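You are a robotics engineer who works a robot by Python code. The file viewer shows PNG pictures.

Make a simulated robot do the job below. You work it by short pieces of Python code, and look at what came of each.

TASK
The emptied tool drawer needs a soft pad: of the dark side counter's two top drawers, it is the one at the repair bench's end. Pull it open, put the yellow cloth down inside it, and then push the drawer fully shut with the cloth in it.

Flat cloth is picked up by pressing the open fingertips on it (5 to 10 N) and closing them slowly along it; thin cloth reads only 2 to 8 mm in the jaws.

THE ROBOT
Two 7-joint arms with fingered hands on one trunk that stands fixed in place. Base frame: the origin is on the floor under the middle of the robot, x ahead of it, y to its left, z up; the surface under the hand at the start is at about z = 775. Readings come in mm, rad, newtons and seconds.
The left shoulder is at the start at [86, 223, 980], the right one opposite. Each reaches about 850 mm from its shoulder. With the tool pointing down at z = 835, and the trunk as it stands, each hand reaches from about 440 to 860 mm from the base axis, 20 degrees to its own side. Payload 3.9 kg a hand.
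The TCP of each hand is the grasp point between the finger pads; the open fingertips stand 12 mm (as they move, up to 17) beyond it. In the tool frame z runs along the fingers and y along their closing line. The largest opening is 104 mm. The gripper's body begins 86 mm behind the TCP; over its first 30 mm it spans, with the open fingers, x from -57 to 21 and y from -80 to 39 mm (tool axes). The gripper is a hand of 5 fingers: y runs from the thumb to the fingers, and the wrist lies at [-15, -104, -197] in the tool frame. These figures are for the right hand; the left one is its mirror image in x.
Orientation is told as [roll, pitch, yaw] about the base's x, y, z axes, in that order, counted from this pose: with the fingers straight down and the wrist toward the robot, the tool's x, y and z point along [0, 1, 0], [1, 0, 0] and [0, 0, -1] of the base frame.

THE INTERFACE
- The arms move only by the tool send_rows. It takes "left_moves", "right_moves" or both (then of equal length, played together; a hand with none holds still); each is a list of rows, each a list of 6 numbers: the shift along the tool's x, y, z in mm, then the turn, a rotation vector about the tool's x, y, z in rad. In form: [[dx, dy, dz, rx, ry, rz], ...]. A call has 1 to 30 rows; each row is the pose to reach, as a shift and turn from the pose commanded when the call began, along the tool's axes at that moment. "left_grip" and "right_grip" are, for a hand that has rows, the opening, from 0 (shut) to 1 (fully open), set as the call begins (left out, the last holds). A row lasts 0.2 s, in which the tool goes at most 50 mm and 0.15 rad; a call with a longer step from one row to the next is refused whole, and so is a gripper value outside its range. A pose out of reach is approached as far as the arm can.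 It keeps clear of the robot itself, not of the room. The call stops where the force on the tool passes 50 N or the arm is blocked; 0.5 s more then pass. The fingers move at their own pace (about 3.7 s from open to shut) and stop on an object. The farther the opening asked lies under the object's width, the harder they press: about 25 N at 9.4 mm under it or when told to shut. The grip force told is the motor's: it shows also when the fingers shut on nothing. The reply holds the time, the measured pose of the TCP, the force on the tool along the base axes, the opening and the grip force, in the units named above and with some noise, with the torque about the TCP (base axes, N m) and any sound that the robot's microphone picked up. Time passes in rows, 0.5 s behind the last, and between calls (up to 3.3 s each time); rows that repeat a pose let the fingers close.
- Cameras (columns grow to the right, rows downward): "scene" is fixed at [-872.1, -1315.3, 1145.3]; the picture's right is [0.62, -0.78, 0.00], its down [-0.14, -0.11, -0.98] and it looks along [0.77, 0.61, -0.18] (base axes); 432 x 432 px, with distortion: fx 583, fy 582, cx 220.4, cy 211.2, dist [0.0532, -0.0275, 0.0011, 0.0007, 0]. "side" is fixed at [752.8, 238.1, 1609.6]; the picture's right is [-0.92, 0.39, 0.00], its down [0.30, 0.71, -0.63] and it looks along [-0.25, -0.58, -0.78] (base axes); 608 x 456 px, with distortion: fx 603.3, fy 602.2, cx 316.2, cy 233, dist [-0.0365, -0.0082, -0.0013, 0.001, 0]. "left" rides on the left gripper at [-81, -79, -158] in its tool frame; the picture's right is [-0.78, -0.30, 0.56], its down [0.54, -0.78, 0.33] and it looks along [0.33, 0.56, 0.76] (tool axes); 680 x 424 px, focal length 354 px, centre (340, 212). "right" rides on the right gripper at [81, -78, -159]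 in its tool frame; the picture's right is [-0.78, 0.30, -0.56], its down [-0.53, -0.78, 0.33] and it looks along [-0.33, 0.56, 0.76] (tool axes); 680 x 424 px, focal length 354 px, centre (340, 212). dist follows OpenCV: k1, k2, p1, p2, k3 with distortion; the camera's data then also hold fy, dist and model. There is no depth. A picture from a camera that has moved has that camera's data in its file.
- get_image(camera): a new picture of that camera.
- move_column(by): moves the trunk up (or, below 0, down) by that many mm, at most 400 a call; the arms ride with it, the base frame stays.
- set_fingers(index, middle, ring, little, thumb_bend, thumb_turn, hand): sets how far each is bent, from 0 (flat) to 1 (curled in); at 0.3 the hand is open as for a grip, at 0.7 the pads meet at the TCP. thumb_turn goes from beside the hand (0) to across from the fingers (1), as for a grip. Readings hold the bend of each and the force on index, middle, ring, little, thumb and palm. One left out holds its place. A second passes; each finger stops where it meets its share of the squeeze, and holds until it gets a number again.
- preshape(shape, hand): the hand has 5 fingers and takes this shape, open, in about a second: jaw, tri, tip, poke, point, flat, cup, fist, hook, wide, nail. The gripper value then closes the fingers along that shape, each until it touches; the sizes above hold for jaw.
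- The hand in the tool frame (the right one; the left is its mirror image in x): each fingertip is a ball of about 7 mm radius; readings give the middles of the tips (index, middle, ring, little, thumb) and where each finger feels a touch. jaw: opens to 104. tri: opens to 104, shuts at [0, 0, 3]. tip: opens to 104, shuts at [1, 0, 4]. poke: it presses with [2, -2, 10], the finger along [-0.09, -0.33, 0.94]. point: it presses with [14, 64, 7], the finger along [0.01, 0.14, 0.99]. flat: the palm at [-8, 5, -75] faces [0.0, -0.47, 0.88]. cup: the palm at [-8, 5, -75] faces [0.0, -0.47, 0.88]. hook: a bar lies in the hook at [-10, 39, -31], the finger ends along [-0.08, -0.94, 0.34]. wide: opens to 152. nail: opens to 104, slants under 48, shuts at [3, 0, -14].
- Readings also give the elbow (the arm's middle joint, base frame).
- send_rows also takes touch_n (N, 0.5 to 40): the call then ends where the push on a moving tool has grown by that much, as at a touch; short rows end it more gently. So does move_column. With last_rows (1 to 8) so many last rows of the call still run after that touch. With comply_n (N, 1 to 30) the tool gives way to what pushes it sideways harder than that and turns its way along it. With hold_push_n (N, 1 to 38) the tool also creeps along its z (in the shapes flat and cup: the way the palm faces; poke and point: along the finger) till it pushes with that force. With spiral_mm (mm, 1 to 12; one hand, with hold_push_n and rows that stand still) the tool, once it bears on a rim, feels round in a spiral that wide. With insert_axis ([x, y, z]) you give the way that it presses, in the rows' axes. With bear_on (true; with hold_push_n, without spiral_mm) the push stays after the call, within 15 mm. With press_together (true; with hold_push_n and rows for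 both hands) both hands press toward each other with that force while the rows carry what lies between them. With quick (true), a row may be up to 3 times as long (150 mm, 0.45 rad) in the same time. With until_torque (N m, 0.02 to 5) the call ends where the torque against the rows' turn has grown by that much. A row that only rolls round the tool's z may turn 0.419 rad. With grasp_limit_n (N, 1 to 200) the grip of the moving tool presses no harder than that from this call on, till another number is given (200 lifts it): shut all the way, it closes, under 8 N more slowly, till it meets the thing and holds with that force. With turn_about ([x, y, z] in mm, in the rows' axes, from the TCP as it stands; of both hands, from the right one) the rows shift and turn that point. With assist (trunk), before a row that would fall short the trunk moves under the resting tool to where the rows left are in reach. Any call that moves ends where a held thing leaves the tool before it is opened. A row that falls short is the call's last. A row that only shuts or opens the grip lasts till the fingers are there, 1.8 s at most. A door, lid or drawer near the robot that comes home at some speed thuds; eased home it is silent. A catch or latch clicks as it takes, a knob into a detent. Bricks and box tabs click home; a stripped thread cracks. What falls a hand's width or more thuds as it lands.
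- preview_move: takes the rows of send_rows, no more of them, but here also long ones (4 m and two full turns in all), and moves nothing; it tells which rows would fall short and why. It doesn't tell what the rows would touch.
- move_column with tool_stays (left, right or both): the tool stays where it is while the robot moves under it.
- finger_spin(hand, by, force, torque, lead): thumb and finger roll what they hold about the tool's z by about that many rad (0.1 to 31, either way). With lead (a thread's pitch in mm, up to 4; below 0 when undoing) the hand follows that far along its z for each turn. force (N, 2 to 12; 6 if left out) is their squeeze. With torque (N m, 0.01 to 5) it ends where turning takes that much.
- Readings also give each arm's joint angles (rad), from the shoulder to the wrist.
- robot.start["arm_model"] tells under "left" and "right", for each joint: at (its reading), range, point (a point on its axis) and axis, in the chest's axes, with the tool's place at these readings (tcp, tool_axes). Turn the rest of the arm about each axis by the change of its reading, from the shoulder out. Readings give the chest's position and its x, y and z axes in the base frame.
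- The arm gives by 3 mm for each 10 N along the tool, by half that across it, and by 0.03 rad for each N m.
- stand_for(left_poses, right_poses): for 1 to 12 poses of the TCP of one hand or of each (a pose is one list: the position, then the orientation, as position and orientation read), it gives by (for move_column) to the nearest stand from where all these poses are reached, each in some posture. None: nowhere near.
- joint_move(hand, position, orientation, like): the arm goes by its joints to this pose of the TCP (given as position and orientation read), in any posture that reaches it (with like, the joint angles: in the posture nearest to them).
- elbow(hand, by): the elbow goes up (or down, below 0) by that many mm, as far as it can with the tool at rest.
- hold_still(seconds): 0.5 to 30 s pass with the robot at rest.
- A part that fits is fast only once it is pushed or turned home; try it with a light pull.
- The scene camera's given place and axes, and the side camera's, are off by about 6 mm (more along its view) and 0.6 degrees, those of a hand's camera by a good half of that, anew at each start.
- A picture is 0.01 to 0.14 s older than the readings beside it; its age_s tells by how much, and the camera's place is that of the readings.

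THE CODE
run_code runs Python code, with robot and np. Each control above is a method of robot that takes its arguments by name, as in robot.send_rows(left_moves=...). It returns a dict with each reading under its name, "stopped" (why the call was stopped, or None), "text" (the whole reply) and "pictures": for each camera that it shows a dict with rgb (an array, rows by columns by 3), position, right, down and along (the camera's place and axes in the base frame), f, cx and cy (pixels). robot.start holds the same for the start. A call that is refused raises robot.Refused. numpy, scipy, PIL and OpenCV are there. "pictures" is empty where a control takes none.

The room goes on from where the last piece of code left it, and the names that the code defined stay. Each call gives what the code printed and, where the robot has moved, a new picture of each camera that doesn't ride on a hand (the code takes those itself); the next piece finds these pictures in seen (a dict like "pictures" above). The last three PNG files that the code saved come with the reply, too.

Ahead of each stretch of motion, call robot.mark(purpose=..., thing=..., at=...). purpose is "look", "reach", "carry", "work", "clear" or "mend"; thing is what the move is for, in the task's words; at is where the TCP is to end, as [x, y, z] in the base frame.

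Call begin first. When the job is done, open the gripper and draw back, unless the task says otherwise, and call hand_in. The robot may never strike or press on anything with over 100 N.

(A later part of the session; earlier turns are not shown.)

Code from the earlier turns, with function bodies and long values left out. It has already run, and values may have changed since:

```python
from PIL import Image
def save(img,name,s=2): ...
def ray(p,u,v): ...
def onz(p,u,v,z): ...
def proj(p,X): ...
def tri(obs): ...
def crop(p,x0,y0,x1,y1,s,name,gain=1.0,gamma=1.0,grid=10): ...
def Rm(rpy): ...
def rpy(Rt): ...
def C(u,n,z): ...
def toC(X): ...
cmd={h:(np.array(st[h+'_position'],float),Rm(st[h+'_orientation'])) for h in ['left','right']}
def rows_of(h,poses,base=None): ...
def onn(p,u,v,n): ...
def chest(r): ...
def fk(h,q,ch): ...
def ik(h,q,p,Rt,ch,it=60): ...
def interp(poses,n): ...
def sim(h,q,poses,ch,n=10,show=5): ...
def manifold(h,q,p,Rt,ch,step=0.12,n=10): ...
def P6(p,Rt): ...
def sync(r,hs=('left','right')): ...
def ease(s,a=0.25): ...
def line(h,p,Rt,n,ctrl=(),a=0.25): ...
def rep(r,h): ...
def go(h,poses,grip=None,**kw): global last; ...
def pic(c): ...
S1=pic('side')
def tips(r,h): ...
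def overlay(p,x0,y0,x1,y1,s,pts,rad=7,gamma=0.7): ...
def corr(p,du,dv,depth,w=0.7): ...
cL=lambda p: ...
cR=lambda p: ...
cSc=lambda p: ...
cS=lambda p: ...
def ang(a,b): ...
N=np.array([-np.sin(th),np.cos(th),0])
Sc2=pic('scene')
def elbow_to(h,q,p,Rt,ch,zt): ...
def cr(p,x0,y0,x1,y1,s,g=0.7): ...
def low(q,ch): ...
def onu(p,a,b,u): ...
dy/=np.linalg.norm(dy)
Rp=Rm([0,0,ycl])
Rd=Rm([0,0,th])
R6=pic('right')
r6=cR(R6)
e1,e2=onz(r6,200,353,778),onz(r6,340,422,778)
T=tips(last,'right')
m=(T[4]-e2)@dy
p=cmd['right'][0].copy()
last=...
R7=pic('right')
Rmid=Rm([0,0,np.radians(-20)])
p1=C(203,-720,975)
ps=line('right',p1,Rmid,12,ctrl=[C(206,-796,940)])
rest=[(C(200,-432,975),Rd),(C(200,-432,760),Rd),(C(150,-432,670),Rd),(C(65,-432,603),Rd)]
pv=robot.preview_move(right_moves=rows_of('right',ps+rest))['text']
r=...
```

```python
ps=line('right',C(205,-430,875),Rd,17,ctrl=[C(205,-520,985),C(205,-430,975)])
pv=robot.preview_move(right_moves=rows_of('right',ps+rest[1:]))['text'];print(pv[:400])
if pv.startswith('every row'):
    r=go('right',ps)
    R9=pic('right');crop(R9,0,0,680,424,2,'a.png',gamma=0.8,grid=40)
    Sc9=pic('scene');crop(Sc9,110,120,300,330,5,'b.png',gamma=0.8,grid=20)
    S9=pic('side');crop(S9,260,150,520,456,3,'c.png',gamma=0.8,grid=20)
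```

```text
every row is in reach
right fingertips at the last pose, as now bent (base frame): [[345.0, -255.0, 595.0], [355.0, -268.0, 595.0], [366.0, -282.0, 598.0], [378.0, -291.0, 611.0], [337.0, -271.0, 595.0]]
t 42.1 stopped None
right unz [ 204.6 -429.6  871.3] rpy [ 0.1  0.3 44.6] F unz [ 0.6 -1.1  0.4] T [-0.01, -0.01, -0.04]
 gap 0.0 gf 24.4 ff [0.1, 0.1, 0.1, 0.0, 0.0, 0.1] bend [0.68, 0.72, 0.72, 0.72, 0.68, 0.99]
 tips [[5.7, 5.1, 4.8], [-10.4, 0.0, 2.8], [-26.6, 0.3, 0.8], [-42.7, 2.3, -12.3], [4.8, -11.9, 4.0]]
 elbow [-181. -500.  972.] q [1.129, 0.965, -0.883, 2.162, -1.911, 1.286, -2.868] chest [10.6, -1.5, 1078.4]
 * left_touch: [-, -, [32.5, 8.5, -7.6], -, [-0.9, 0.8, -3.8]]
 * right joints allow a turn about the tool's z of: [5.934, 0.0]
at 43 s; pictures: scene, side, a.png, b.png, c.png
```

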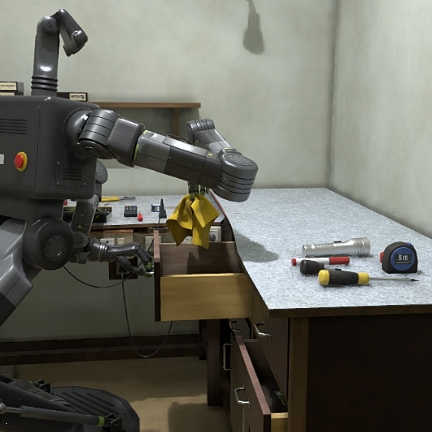

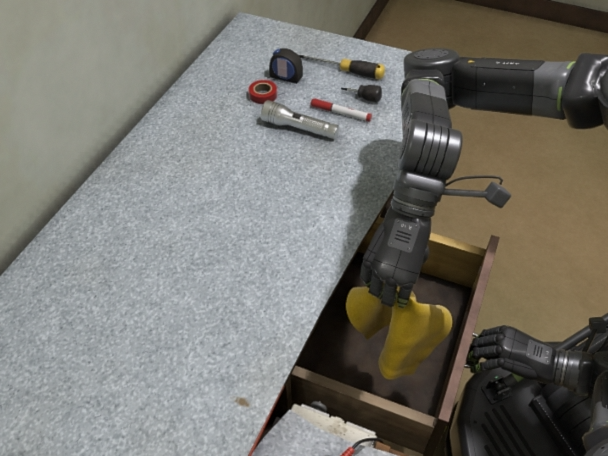

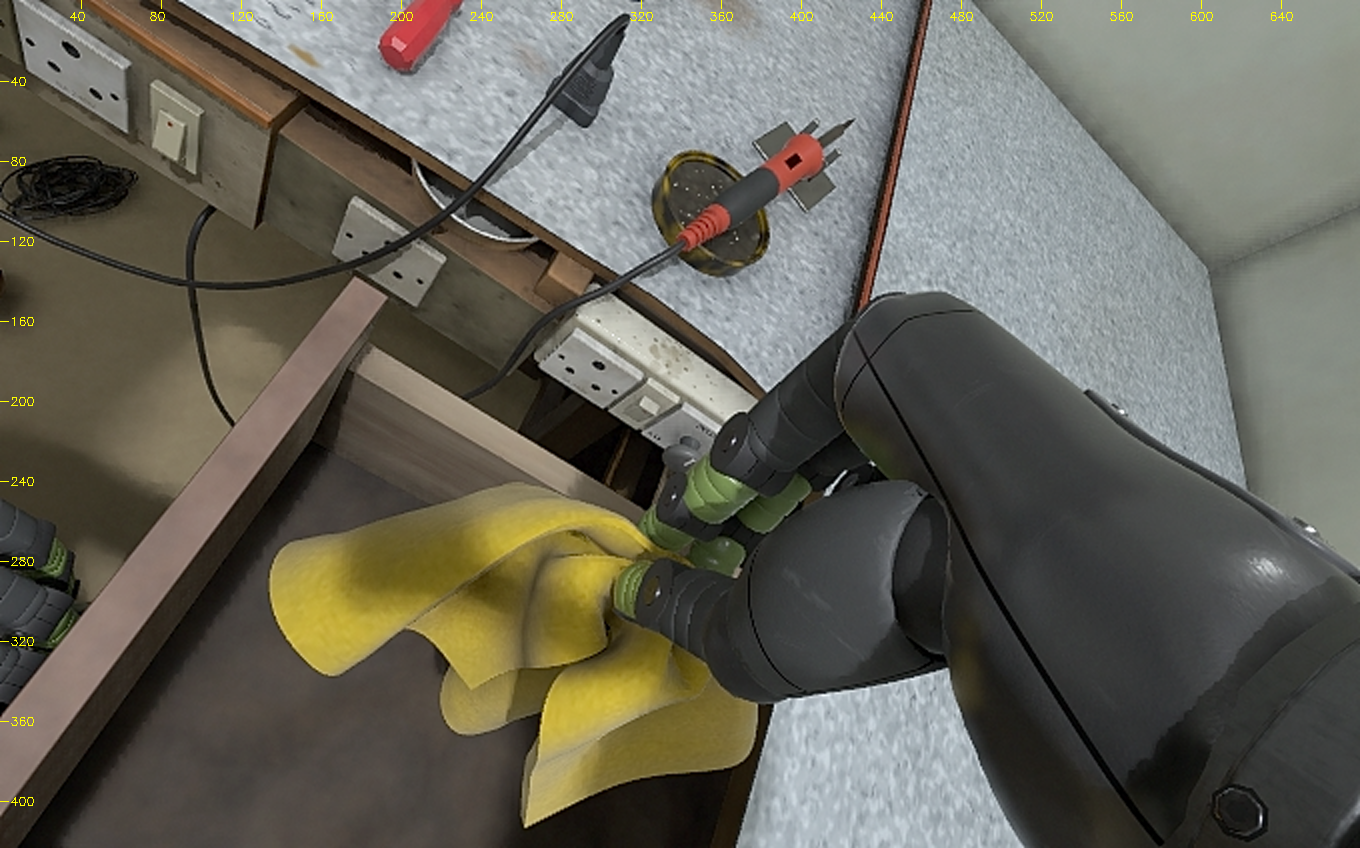

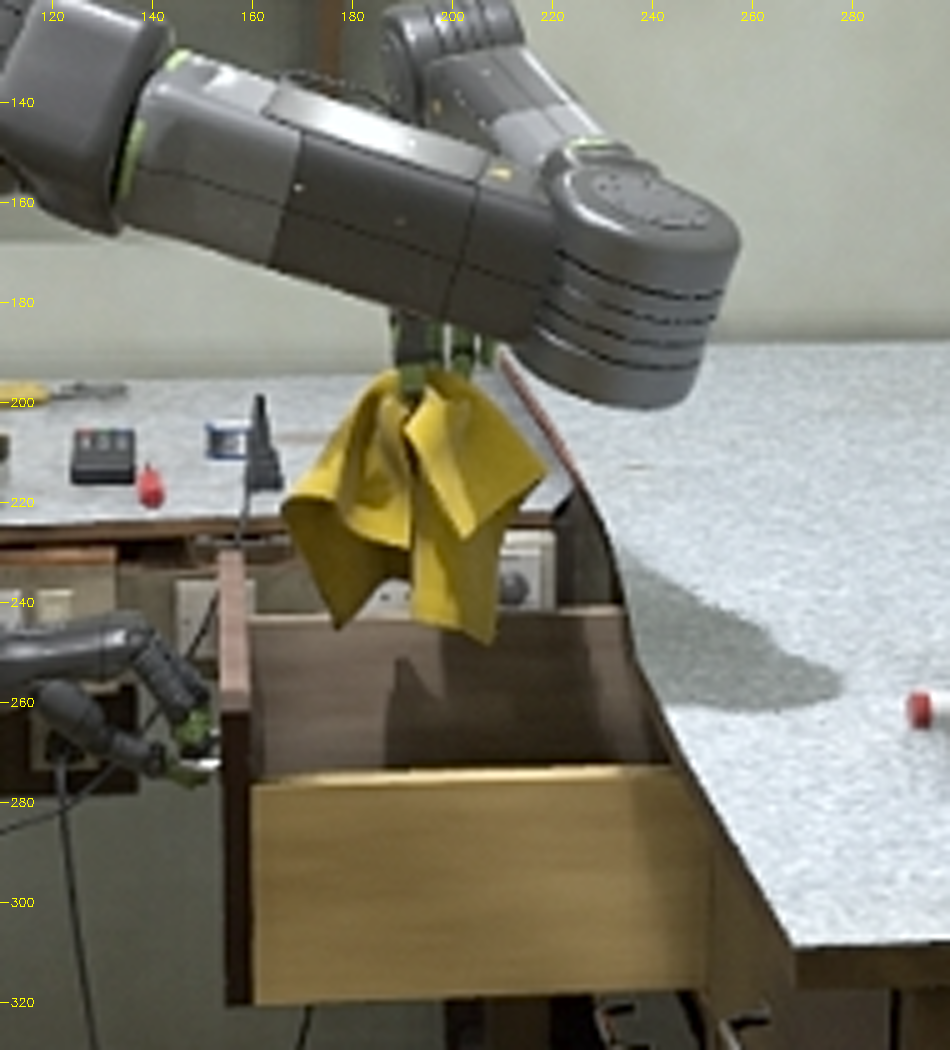

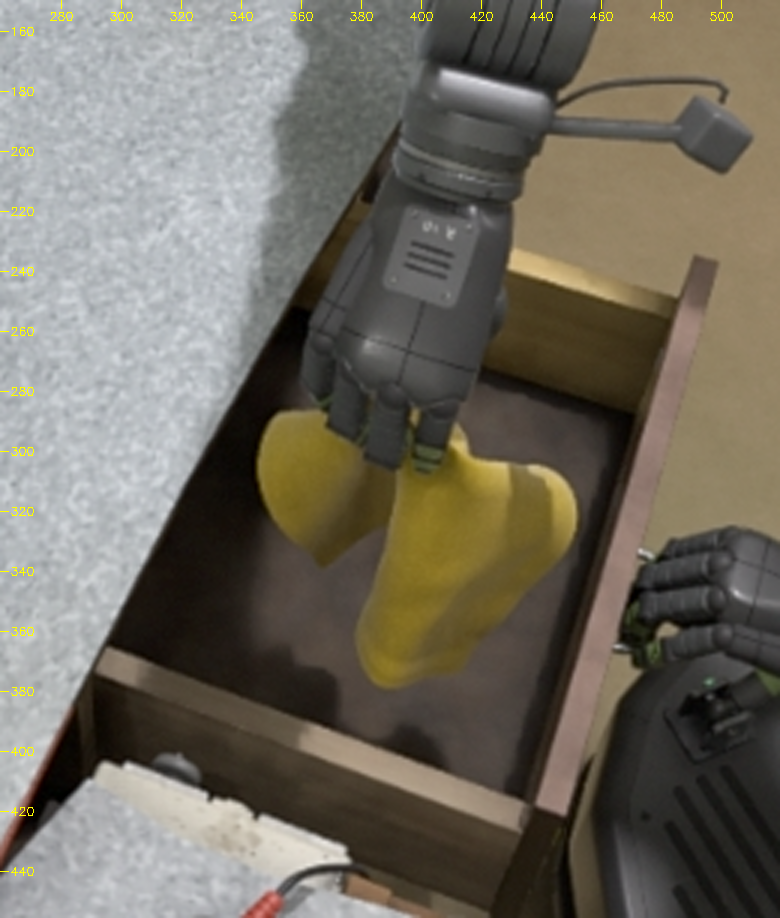

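```python
X,e=tri([(cS(S9),390,378),(cR(R9),258,242)]);print('lobe',toC(X),e)
ps=line('right',C(170,-434,725),Rd,9,ctrl=[C(195,-432,760)])
pv=robot.preview_move(right_moves=rows_of('right',ps+[(C(60,-436,604),Rd)]))['text'];print(pv[:100])
if pv.startswith('every row'):
    r=go('right',ps)
    R9=pic('right');crop(R9,0,0,680,424,2,'a.png',gamma=0.8,grid=40)
    Sc9=pic('scene');crop(Sc9,110,120,300,330,5,'b.png',gamma=0.8,grid=20)
    S9=pic('side');crop(S9,260,150,520,456,3,'c.png',gamma=0.8,grid=20)
```

```text
lobe [ 263.938 -407.427  726.697] [1.9, 1.9]
every row is in reach
right fingertips at the last pose, as now bent (base frame): [[345.0, -261.0, 
t 45.3 stopped None
right unz [ 166.6 -431.5  721.5] rpy [ 0.   0.4 44.5] F unz [-0.2 -0.4  0. ] T [-0.01, -0.02, -0.01]
 gap 0.0 gf 25.3 ff [0.0, 0.1, 0.0, 0.0, 0.1, 0.1] bend [0.68, 0.72, 0.72, 0.72, 0.68, 0.99]
 tips [[5.7, 5.1, 4.8], [-10.4, 0.0, 2.8], [-26.6, 0.3, 0.8], [-42.7, 2.3, -12.3], [4.8, -11.9, 4.0]]
 elbow [-237. -470.  941.] q [0.778, 1.066, -1.002, 2.103, -2.171, 0.904, -2.958] chest [10.6, -1.7, 1078.8]
 * left_touch: [-, -, [32.7, 8.3, -6.8], -, [-1.3, 0.8, -4.2]]
 * right joints allow a turn about the tool's z of: [1.571, 0.0]
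at 47 s; pictures: scene, side, a.png, b.png, c.png
```

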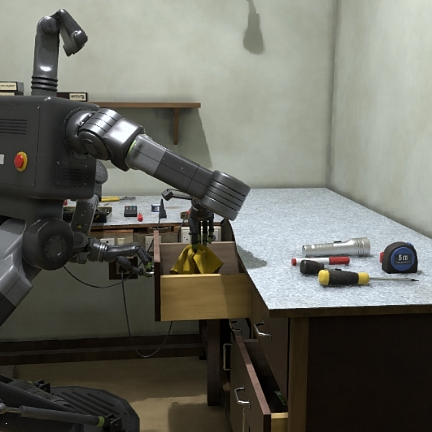

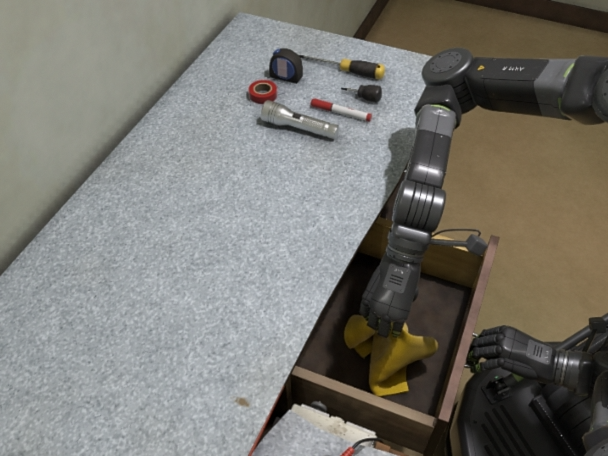

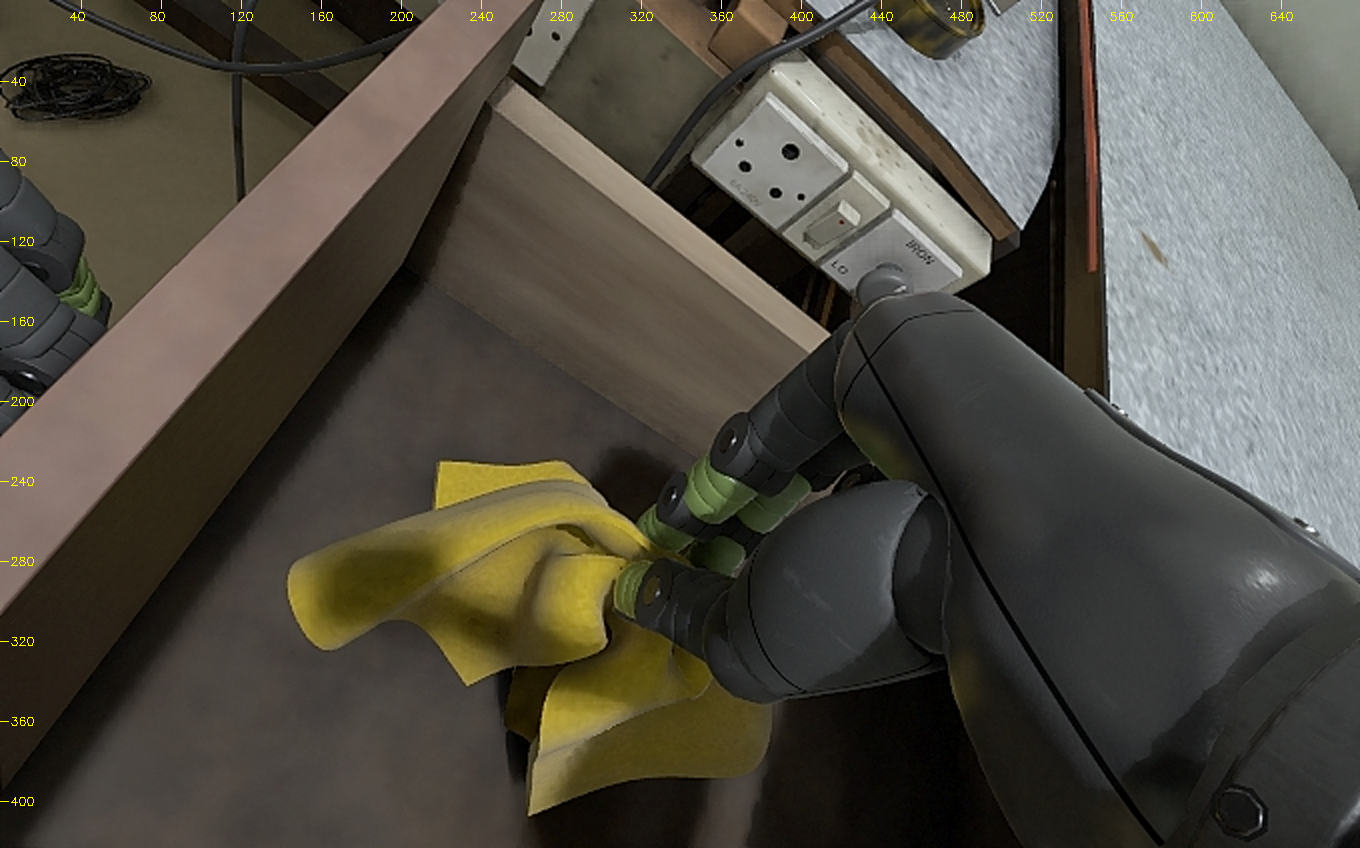

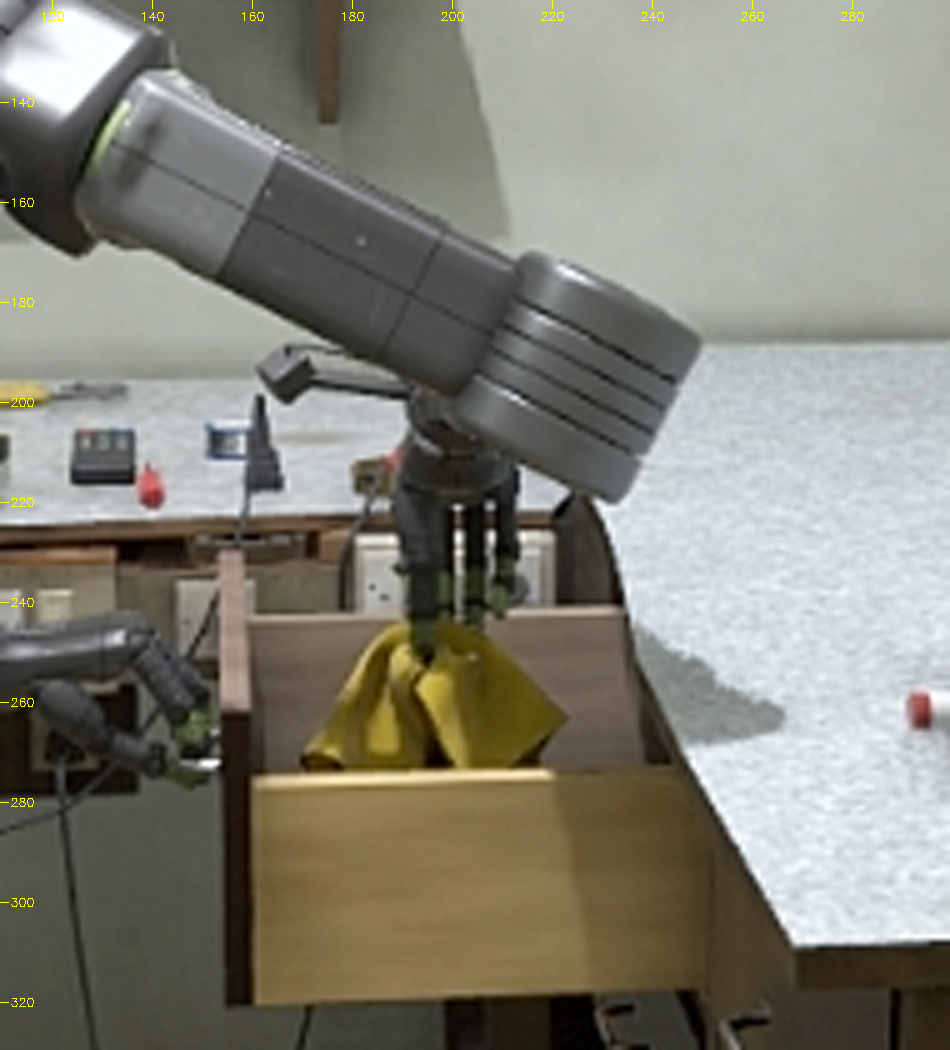

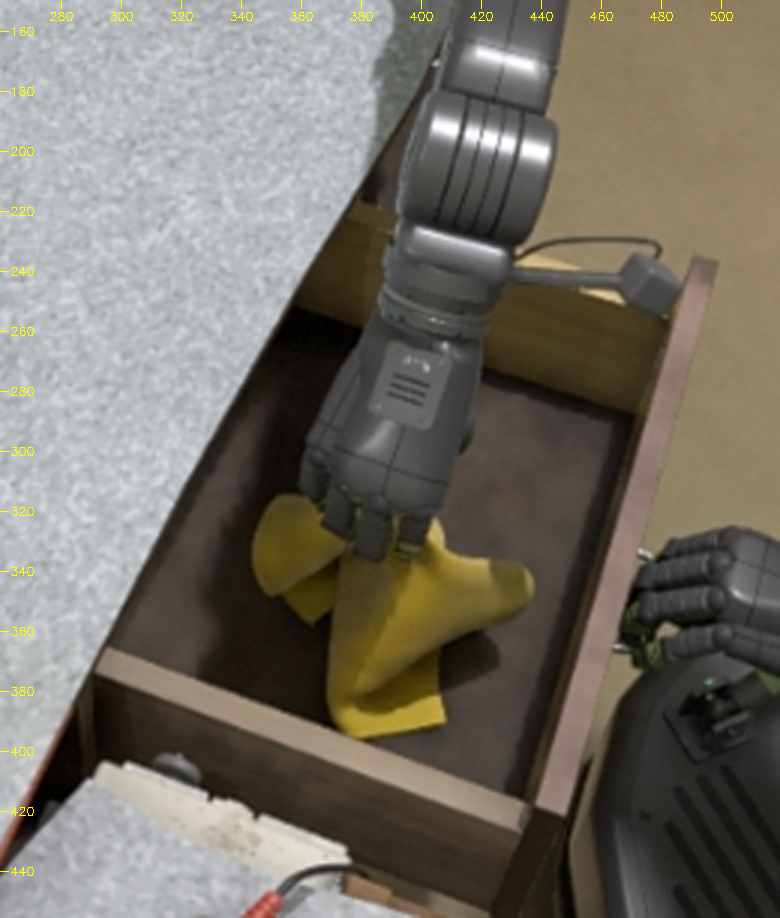

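```python
sync(last,['right'])
ps=line('right',C(60,-436,624),Rd,11,ctrl=[C(90,-436,680)])
r=go('right',ps)
if not r['stopped'] and 'leant' not in r['text']:
    r=go('right',line('right',C(55,-436,602),Rd,5,a=0.1),touch_n=2.5)
R9=pic('right');crop(R9,0,0,680,424,2,'a.png',gamma=0.8,grid=40)
Sc9=pic('scene');crop(Sc9,110,120,300,330,5,'b.png',gamma=0.8,grid=20)
S9=pic('side');crop(S9,260,150,520,456,3,'c.png',gamma=0.8,grid=20)
```

```text
t 49.4 stopped None
right unz [  61.6 -436.9  623.3] rpy [ 0.2 -0.2 44.5] F unz [0.2 0.4 1.4] T [0.01, 0.01, -0.02]
 gap 0.0 gf 24.2 ff [0.0, 0.0, 0.1, 0.0, 0.0, 0.0] bend [0.68, 0.72, 0.72, 0.72, 0.68, 0.99]
 tips [[5.7, 5.1, 4.8], [-10.4, 0.0, 2.8], [-26.6, 0.3, 0.8], [-42.7, 2.3, -12.3], [4.8, -11.9, 4.0]]
 elbow [-305. -448.  975.] q [0.527, 1.286, -1.15, 2.026, -2.288, 0.431, -3.019] chest [10.8, -1.4, 1078.9]
 * left_touch: [-, -, [32.2, 8.0, -8.2], -, [-1.1, 0.4, -3.8]]
 * right joints allow a turn about the tool's z of: [0.524, 0.0]
t 50.8 stopped stopped in row 5 (right hand): the force on the tool changed by as much as was asked; the commanded pose now lies on the row's line, as far along as the tool got
right unz [  61.3 -437.6  612.7] rpy [ 0.2 -0.2 44.5] F unz [ 0.5 -0.6  1.5] T [0.01, -0.01, -0.01]
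 gap 0.0 gf 24.7 ff [0.0, 0.0, 0.1, 0.0, 0.0, 0.1] bend [0.68, 0.72, 0.72, 0.72, 0.68, 0.99]
 tips [[5.7, 5.1, 4.8], [-10.4, 0.0, 2.8], [-26.6, 0.3, 0.8], [-42.7, 2.3, -12.3], [4.8, -11.9, 4.0]]
 elbow [-303. -446.  972.] q [0.522, 1.272, -1.166, 1.998, -2.304, 0.408, -3.019] chest [10.6, -1.2, 1078.9]
 * left_touch: [[-11.3, 7.8, -11.1], -, [31.7, 8.4, -7.6], -, [-0.8, 1.1, -3.0]]
 * right joints allow a turn about the tool's z of: [0.524, 0.0]
 * stopped in row 5 (right hand): the force on the tool changed by as much as was asked; the commanded pose now lies on the row's line, as far along as the tool got
at 51 s; pictures: scene, side, a.png, b.png, c.png
```

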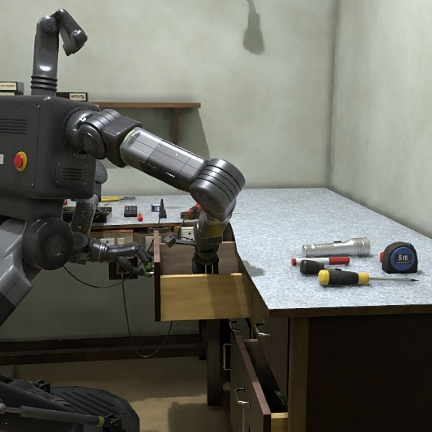

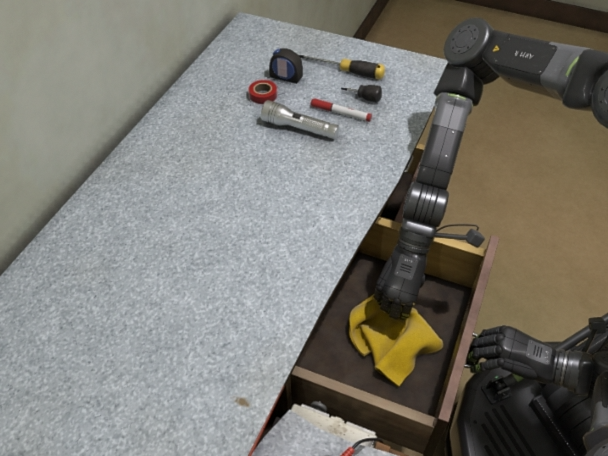

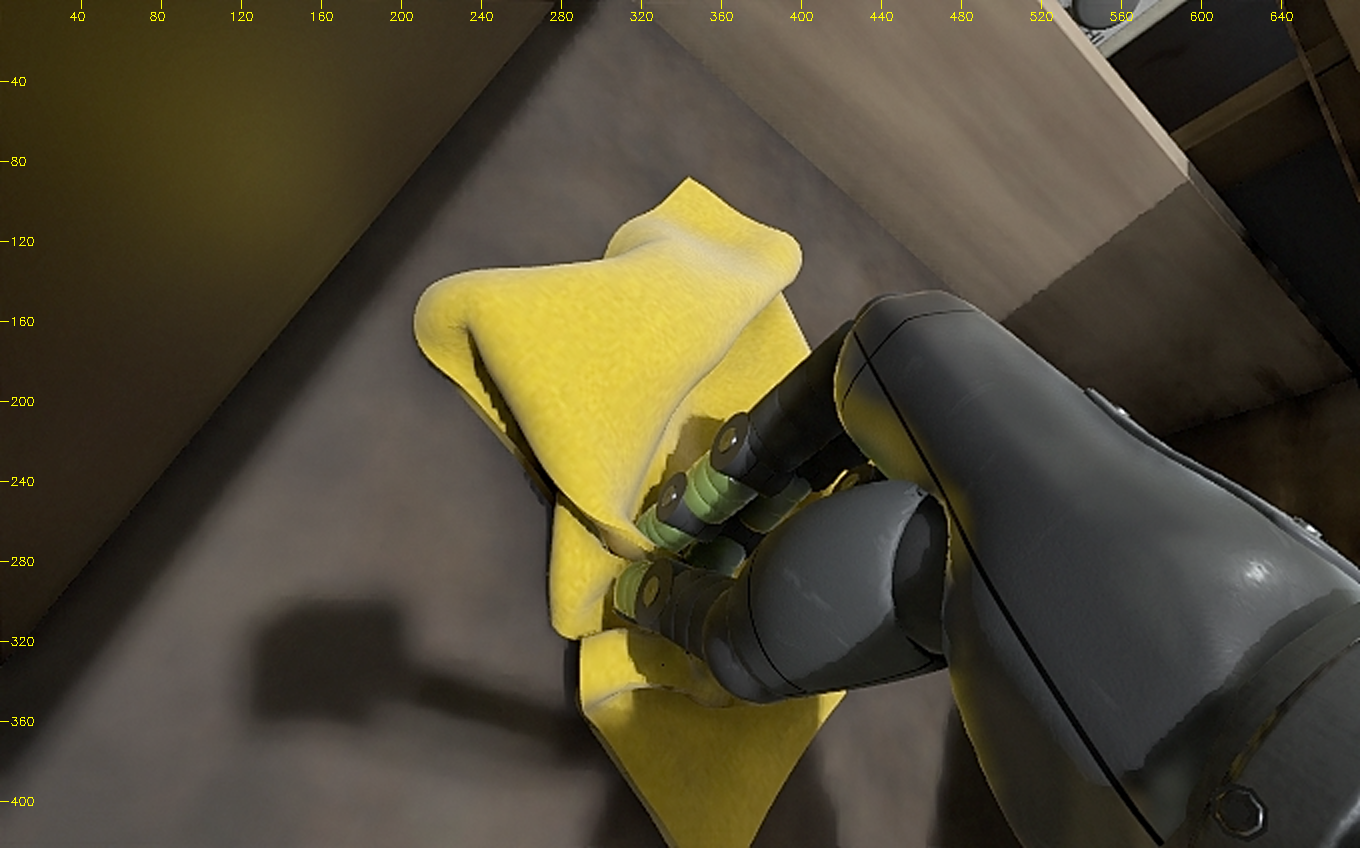

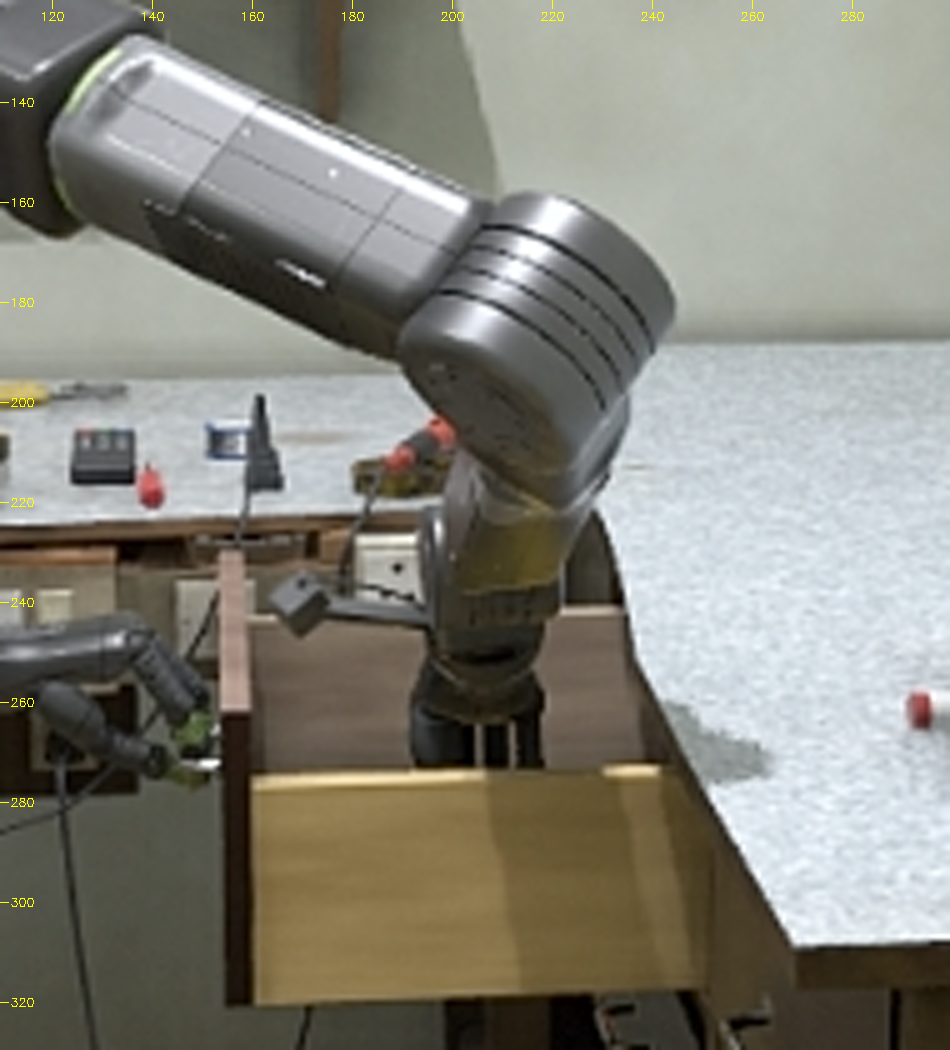

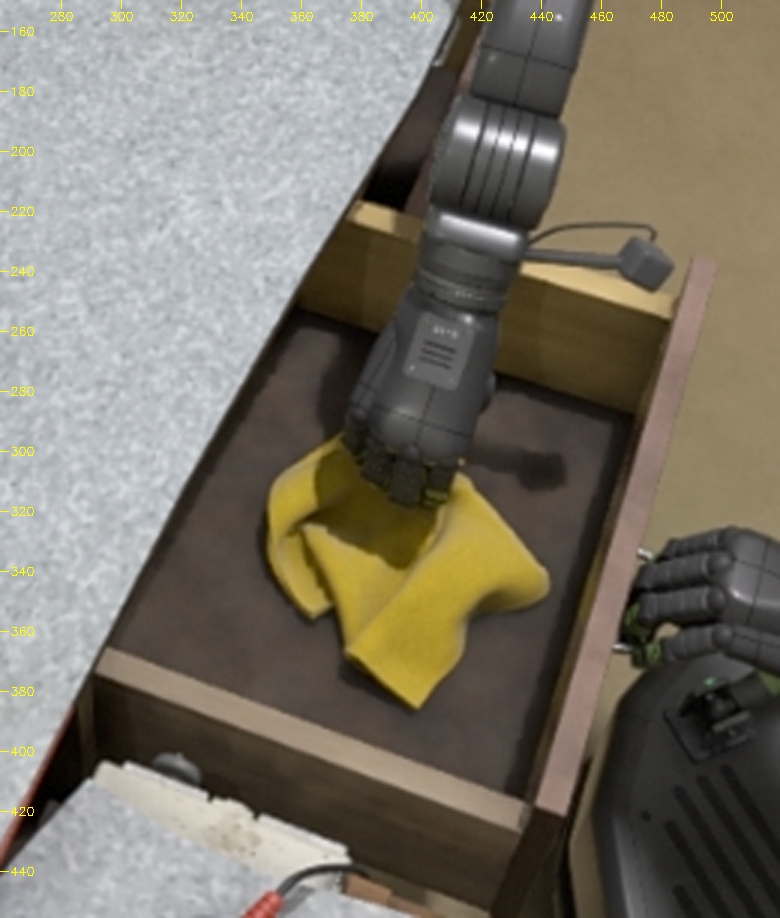

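```python
pr=C(20,-540,900);Rr=Rm([0,0,np.radians(20)])
ps=line('right',pr,Rr,14,ctrl=[C(65,-437,780),C(60,-440,890)])
pv=robot.preview_move(right_moves=rows_of('right',ps))['text'];print(pv[:300])
if pv.startswith('every row'):
    robot.mark(purpose='clear',thing='yellow cloth',at=[float(x) for x in pr])
    r=go('right',[cmd['right']],grip=0.55)
    R10=pic('right');crop(R10,0,0,680,424,1,'a.png',gamma=0.8,grid=40)
    r=go('right',ps)
    Sc9=pic('scene');crop(Sc9,110,120,300,330,4,'b.png',gamma=0.8,grid=20)
    S9=pic('side');crop(S9,260,150,520,456,3,'c.png',gamma=0.8,grid=20)
    rep(last,'left')
```

```text
every row is in reach
right fingertips at the last pose, as now bent (base frame): [[394.0, -364.0, 895.0], [395.0, -380.0, 897.0], [400.0, -396.0, 899.0], [408.0, -411.0, 912.0], [378.0, -370.0, 896.0]]
t 52.7 stopped None
right unz [  59.8 -436.4  611.1] rpy [ 0.2 -0.2 44.5] F unz [-0.4  0.6 -0.6] T [0.0, -0.03, -0.01]
 gap 57.7 gf 0.1 ff [0.1, 0.0, 0.0, 0.0, 0.0, 0.1] bend [0.47, 0.48, 0.48, 0.48, 0.48, 1.0]
 tips [[5.3, 35.4, 4.3], [-9.8, 35.0, 3.4], [-27.9, 36.7, -0.6], [-42.5, 37.6, -12.0], [-0.4, -37.4, 3.0]]
 elbow [-301. -446.  970.] q [0.522, 1.271, -1.168, 1.995, -2.302, 0.407, -3.025] chest [10.6, -1.4, 1078.9]
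 * left_mean force: [-0.68, -0.07, 0.14]
 * left_touch: [[-11.1, 7.2, -10.8], -, [32.2, 9.0, -6.7], -, [-1.7, 1.3, -3.6]]
 * right_mean force: [0.0, 0.05, 0.56]
 * right joints allow a turn about the tool's z of: [0.524, 0.0]
t 55.9 stopped None
right unz [  16.2 -539.4  898.8] rpy [ 0.2 -0.1 20.3] F unz [0.1 0.  0. ] T [0.01, 0.03, 0.0]
 gap 57.7 gf 0.2 ff [0.0, 0.0, 0.0, 0.0, 0.1, 0.1] bend [0.47, 0.48, 0.48, 0.48, 0.48, 1.0]
 tips [[5.3, 35.4, 4.3], [-9.8, 35.0, 3.4], [-27.9, 36.7, -0.6], [-42.5, 37.6, -12.0], [-0.4, -37.4, 3.0]]
 elbow [-366. -406. 1124.] q [0.911, 1.775, -0.778, 2.215, -1.564, 0.848, -2.953] chest [11.1, -2.8, 1079.4]
 * left_touch: [[-9.7, 8.2, -11.0], -, [31.9, 8.5, -8.0], [38.9, 6.0, -10.2], [0.4, 2.2, -2.9]]
 * right joints allow a turn about the tool's z of: [1.396, 0.0]
t 55.9 stopped None
left unz [ 113.2 -287.9  648.1] rpy [  0.2 -40.  -45.8] F unz [-2.  -0.4 -1.4] T [0.0, -0.04, -0.04]
 gap 0.0 gf 24.7 ff [3.5, 0.0, 2.8, 0.7, 32.7, 0.0] bend [0.71, 0.72, 0.71, 0.71, 0.71, 1.0]
 tips [[-8.2, 4.2, 2.1], [10.8, 0.1, 1.3], [27.6, 3.6, 1.2], [43.6, 3.4, -12.1], [0.2, 1.8, 0.8]]
 elbow [376. -97. 913.] q [1.243, -0.049, -2.546, 1.894, -0.654, -1.536, 2.159] chest [11.1, -2.8, 1079.4]
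 * left_touch: [[-9.7, 8.2, -11.0], -, [31.9, 8.5, -8.0], [38.9, 6.0, -10.2], [0.4, 2.2, -2.9]]
 * right joints allow a turn about the tool's z of: [1.396, 0.0]
at 56 s; pictures: scene, side, a.png, b.png, c.png
```

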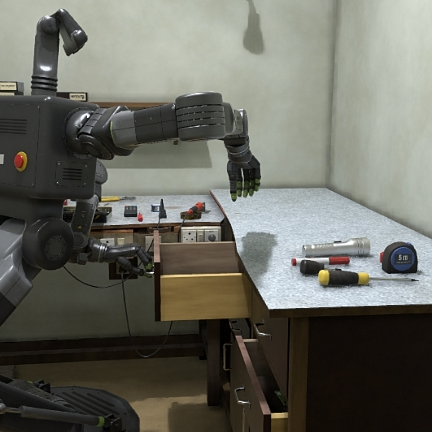

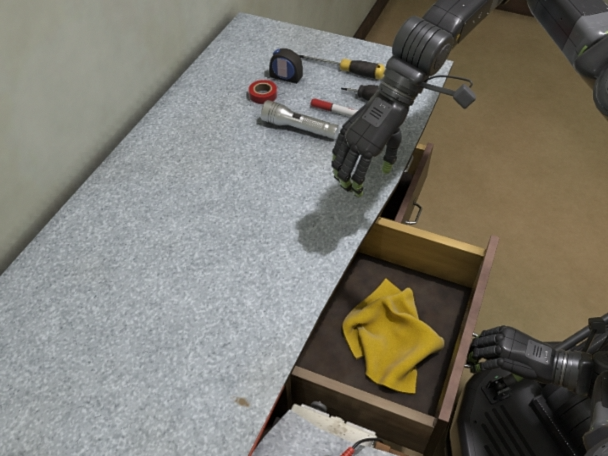

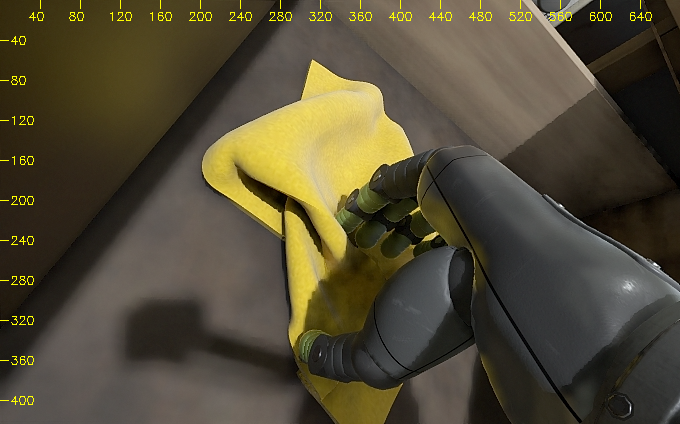

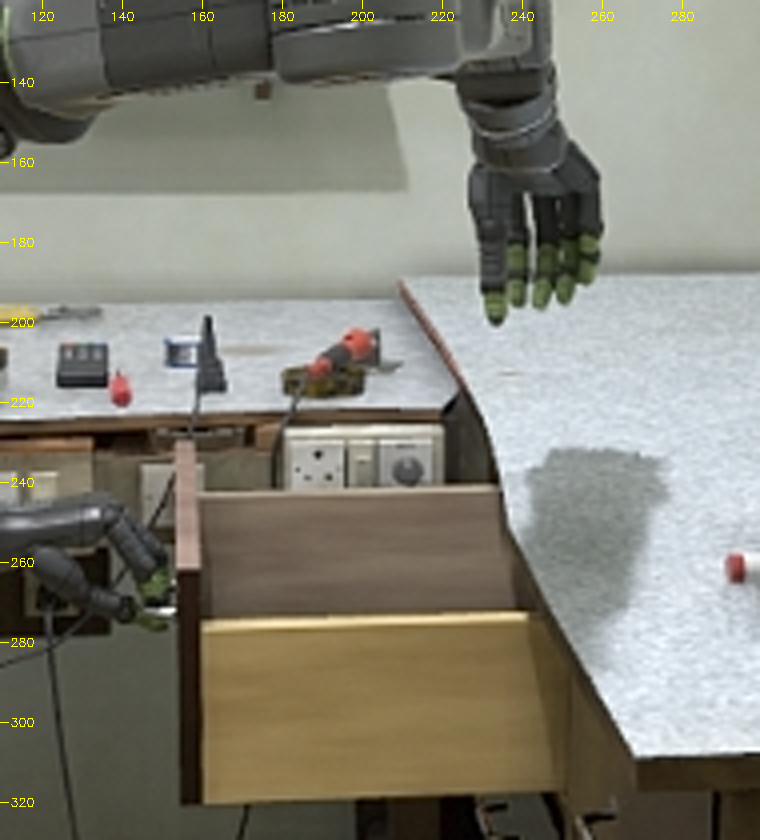

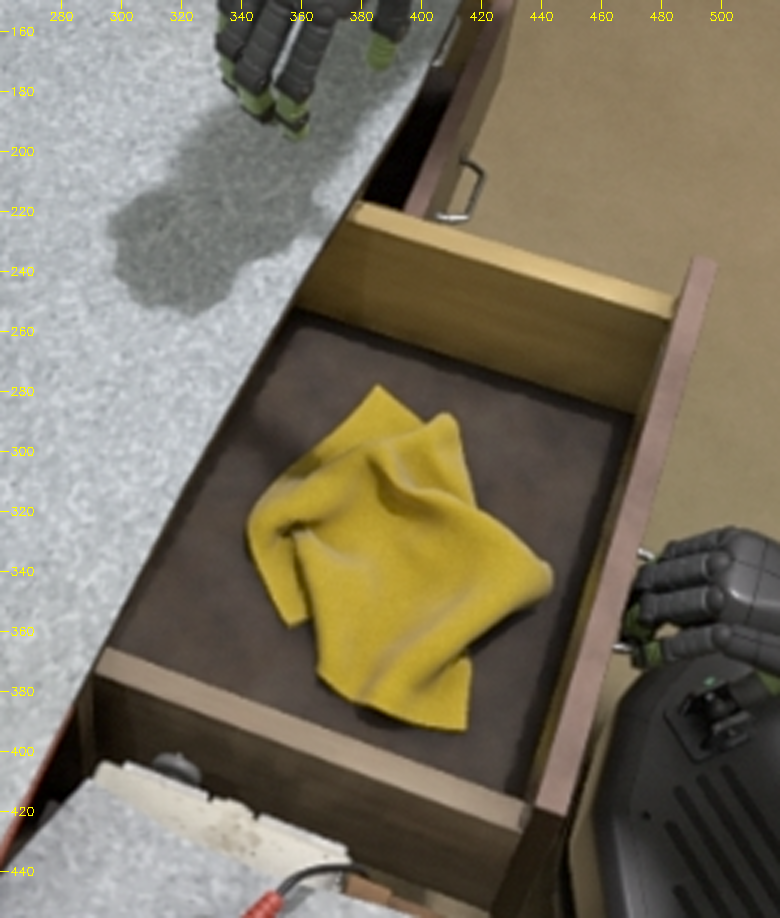

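```python
sync(last,['left'])
p0,Rh=cmd['left']
robot.mark(purpose='work',thing='top drawer at the repair bench end (push it fully shut)',at=[float(x) for x in p0-252*N])
ps=line('left',p0-236*N,Rh,13,a=0.22)
pv=robot.preview_move(left_moves=rows_of('left',ps+[(p0-275*N,Rh)]))['text'];print(pv[:60])
if pv.startswith('every row'):
    r=go('left',ps)
    if not r['stopped'] and 'leant' not in r['text']:
        r=go('left',line('left',p0-272*N,Rh,12,a=0.05),touch_n=9)
    L11=pic('left');crop(L11,0,0,680,424,2,'a.png',gamma=0.6,grid=40)
    Sc11=pic('scene');S11=pic('side')
    Image.fromarray(np.hstack([cr(Sc2,200,220,280,345,8,0.6),cr(Sc11,200,220,280,345,8,0.6)])).save('b.png')
    Image.fromarray(np.hstack([cr(S1,270,220,400,420,5,0.6),cr(S11,270,220,400,420,5,0.6)])).save('c.png')
```

```text
every row is in reach
left fingertips at the last pose, as n
t 58.9 stopped None
left unz [ 114.7 -523.   646.7] rpy [  0.1 -40.1 -45.8] F unz [-1.1  4.6 -1.7] T [-0.04, -0.11, 0.02]
 gap 0.0 gf 24.9 ff [2.4, 0.1, 2.7, 1.0, 0.1, 0.0] bend [0.71, 0.72, 0.71, 0.72, 0.71, 1.0]
 tips [[-8.2, 4.2, 2.1], [10.8, 0.1, 1.3], [28.4, 1.4, -0.2], [43.4, 1.4, -11.0], [1.2, 2.4, 0.6]]
 elbow [294. -84. 842.] q [0.902, -0.169, -1.733, 1.096, -0.791, -0.642, 1.812] chest [11.0, -3.0, 1079.8]
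 * left_touch: [[-9.2, 8.1, -12.3], -, [34.8, 8.7, -10.5], [38.5, 5.7, -11.1], -]
 * left joints allow a turn about the tool's z of: [1.92, -0.349]
t 61.5 stopped stopped in row 11 (left hand): the force on the tool changed by as much as was asked; the commanded pose now lies on the row's line, as far along as the tool got
left unz [ 115.4 -546.1  645.8] rpy [  0.1 -40.3 -46. ] F unz [-0.7  5.6  1. ] T [-0.01, -0.12, -0.03]
 gap 0.0 gf 24.8 ff [0.0, 2.7, 2.9, 1.5, 0.1, 0.1] bend [0.71, 0.72, 0.72, 0.72, 0.71, 1.0]
 tips [[-5.2, 5.2, 3.5], [10.8, 0.1, 1.3], [27.2, 0.1, -0.4], [43.7, 2.3, -12.6], [1.2, 2.4, 0.6]]
 elbow [269. -86. 831.] q [0.831, -0.237, -1.583, 0.956, -0.906, -0.52, 1.777] chest [10.9, -2.9, 1079.3]
 * left_touch: [-, [12.1, 20.6, -2.8], [33.8, 10.4, -12.4], [39.7, 6.3, -12.2], -]
 * left joints allow a turn about the tool's z of: [1.396, -0.175]
 * heard: thud
 * stopped in row 11 (left hand): the force on the tool changed by as much as was asked; the commanded pose now lies on the row's line, as far along as the tool got
at 61 s; pictures: scene, side, a.png, b.png, c.png
```

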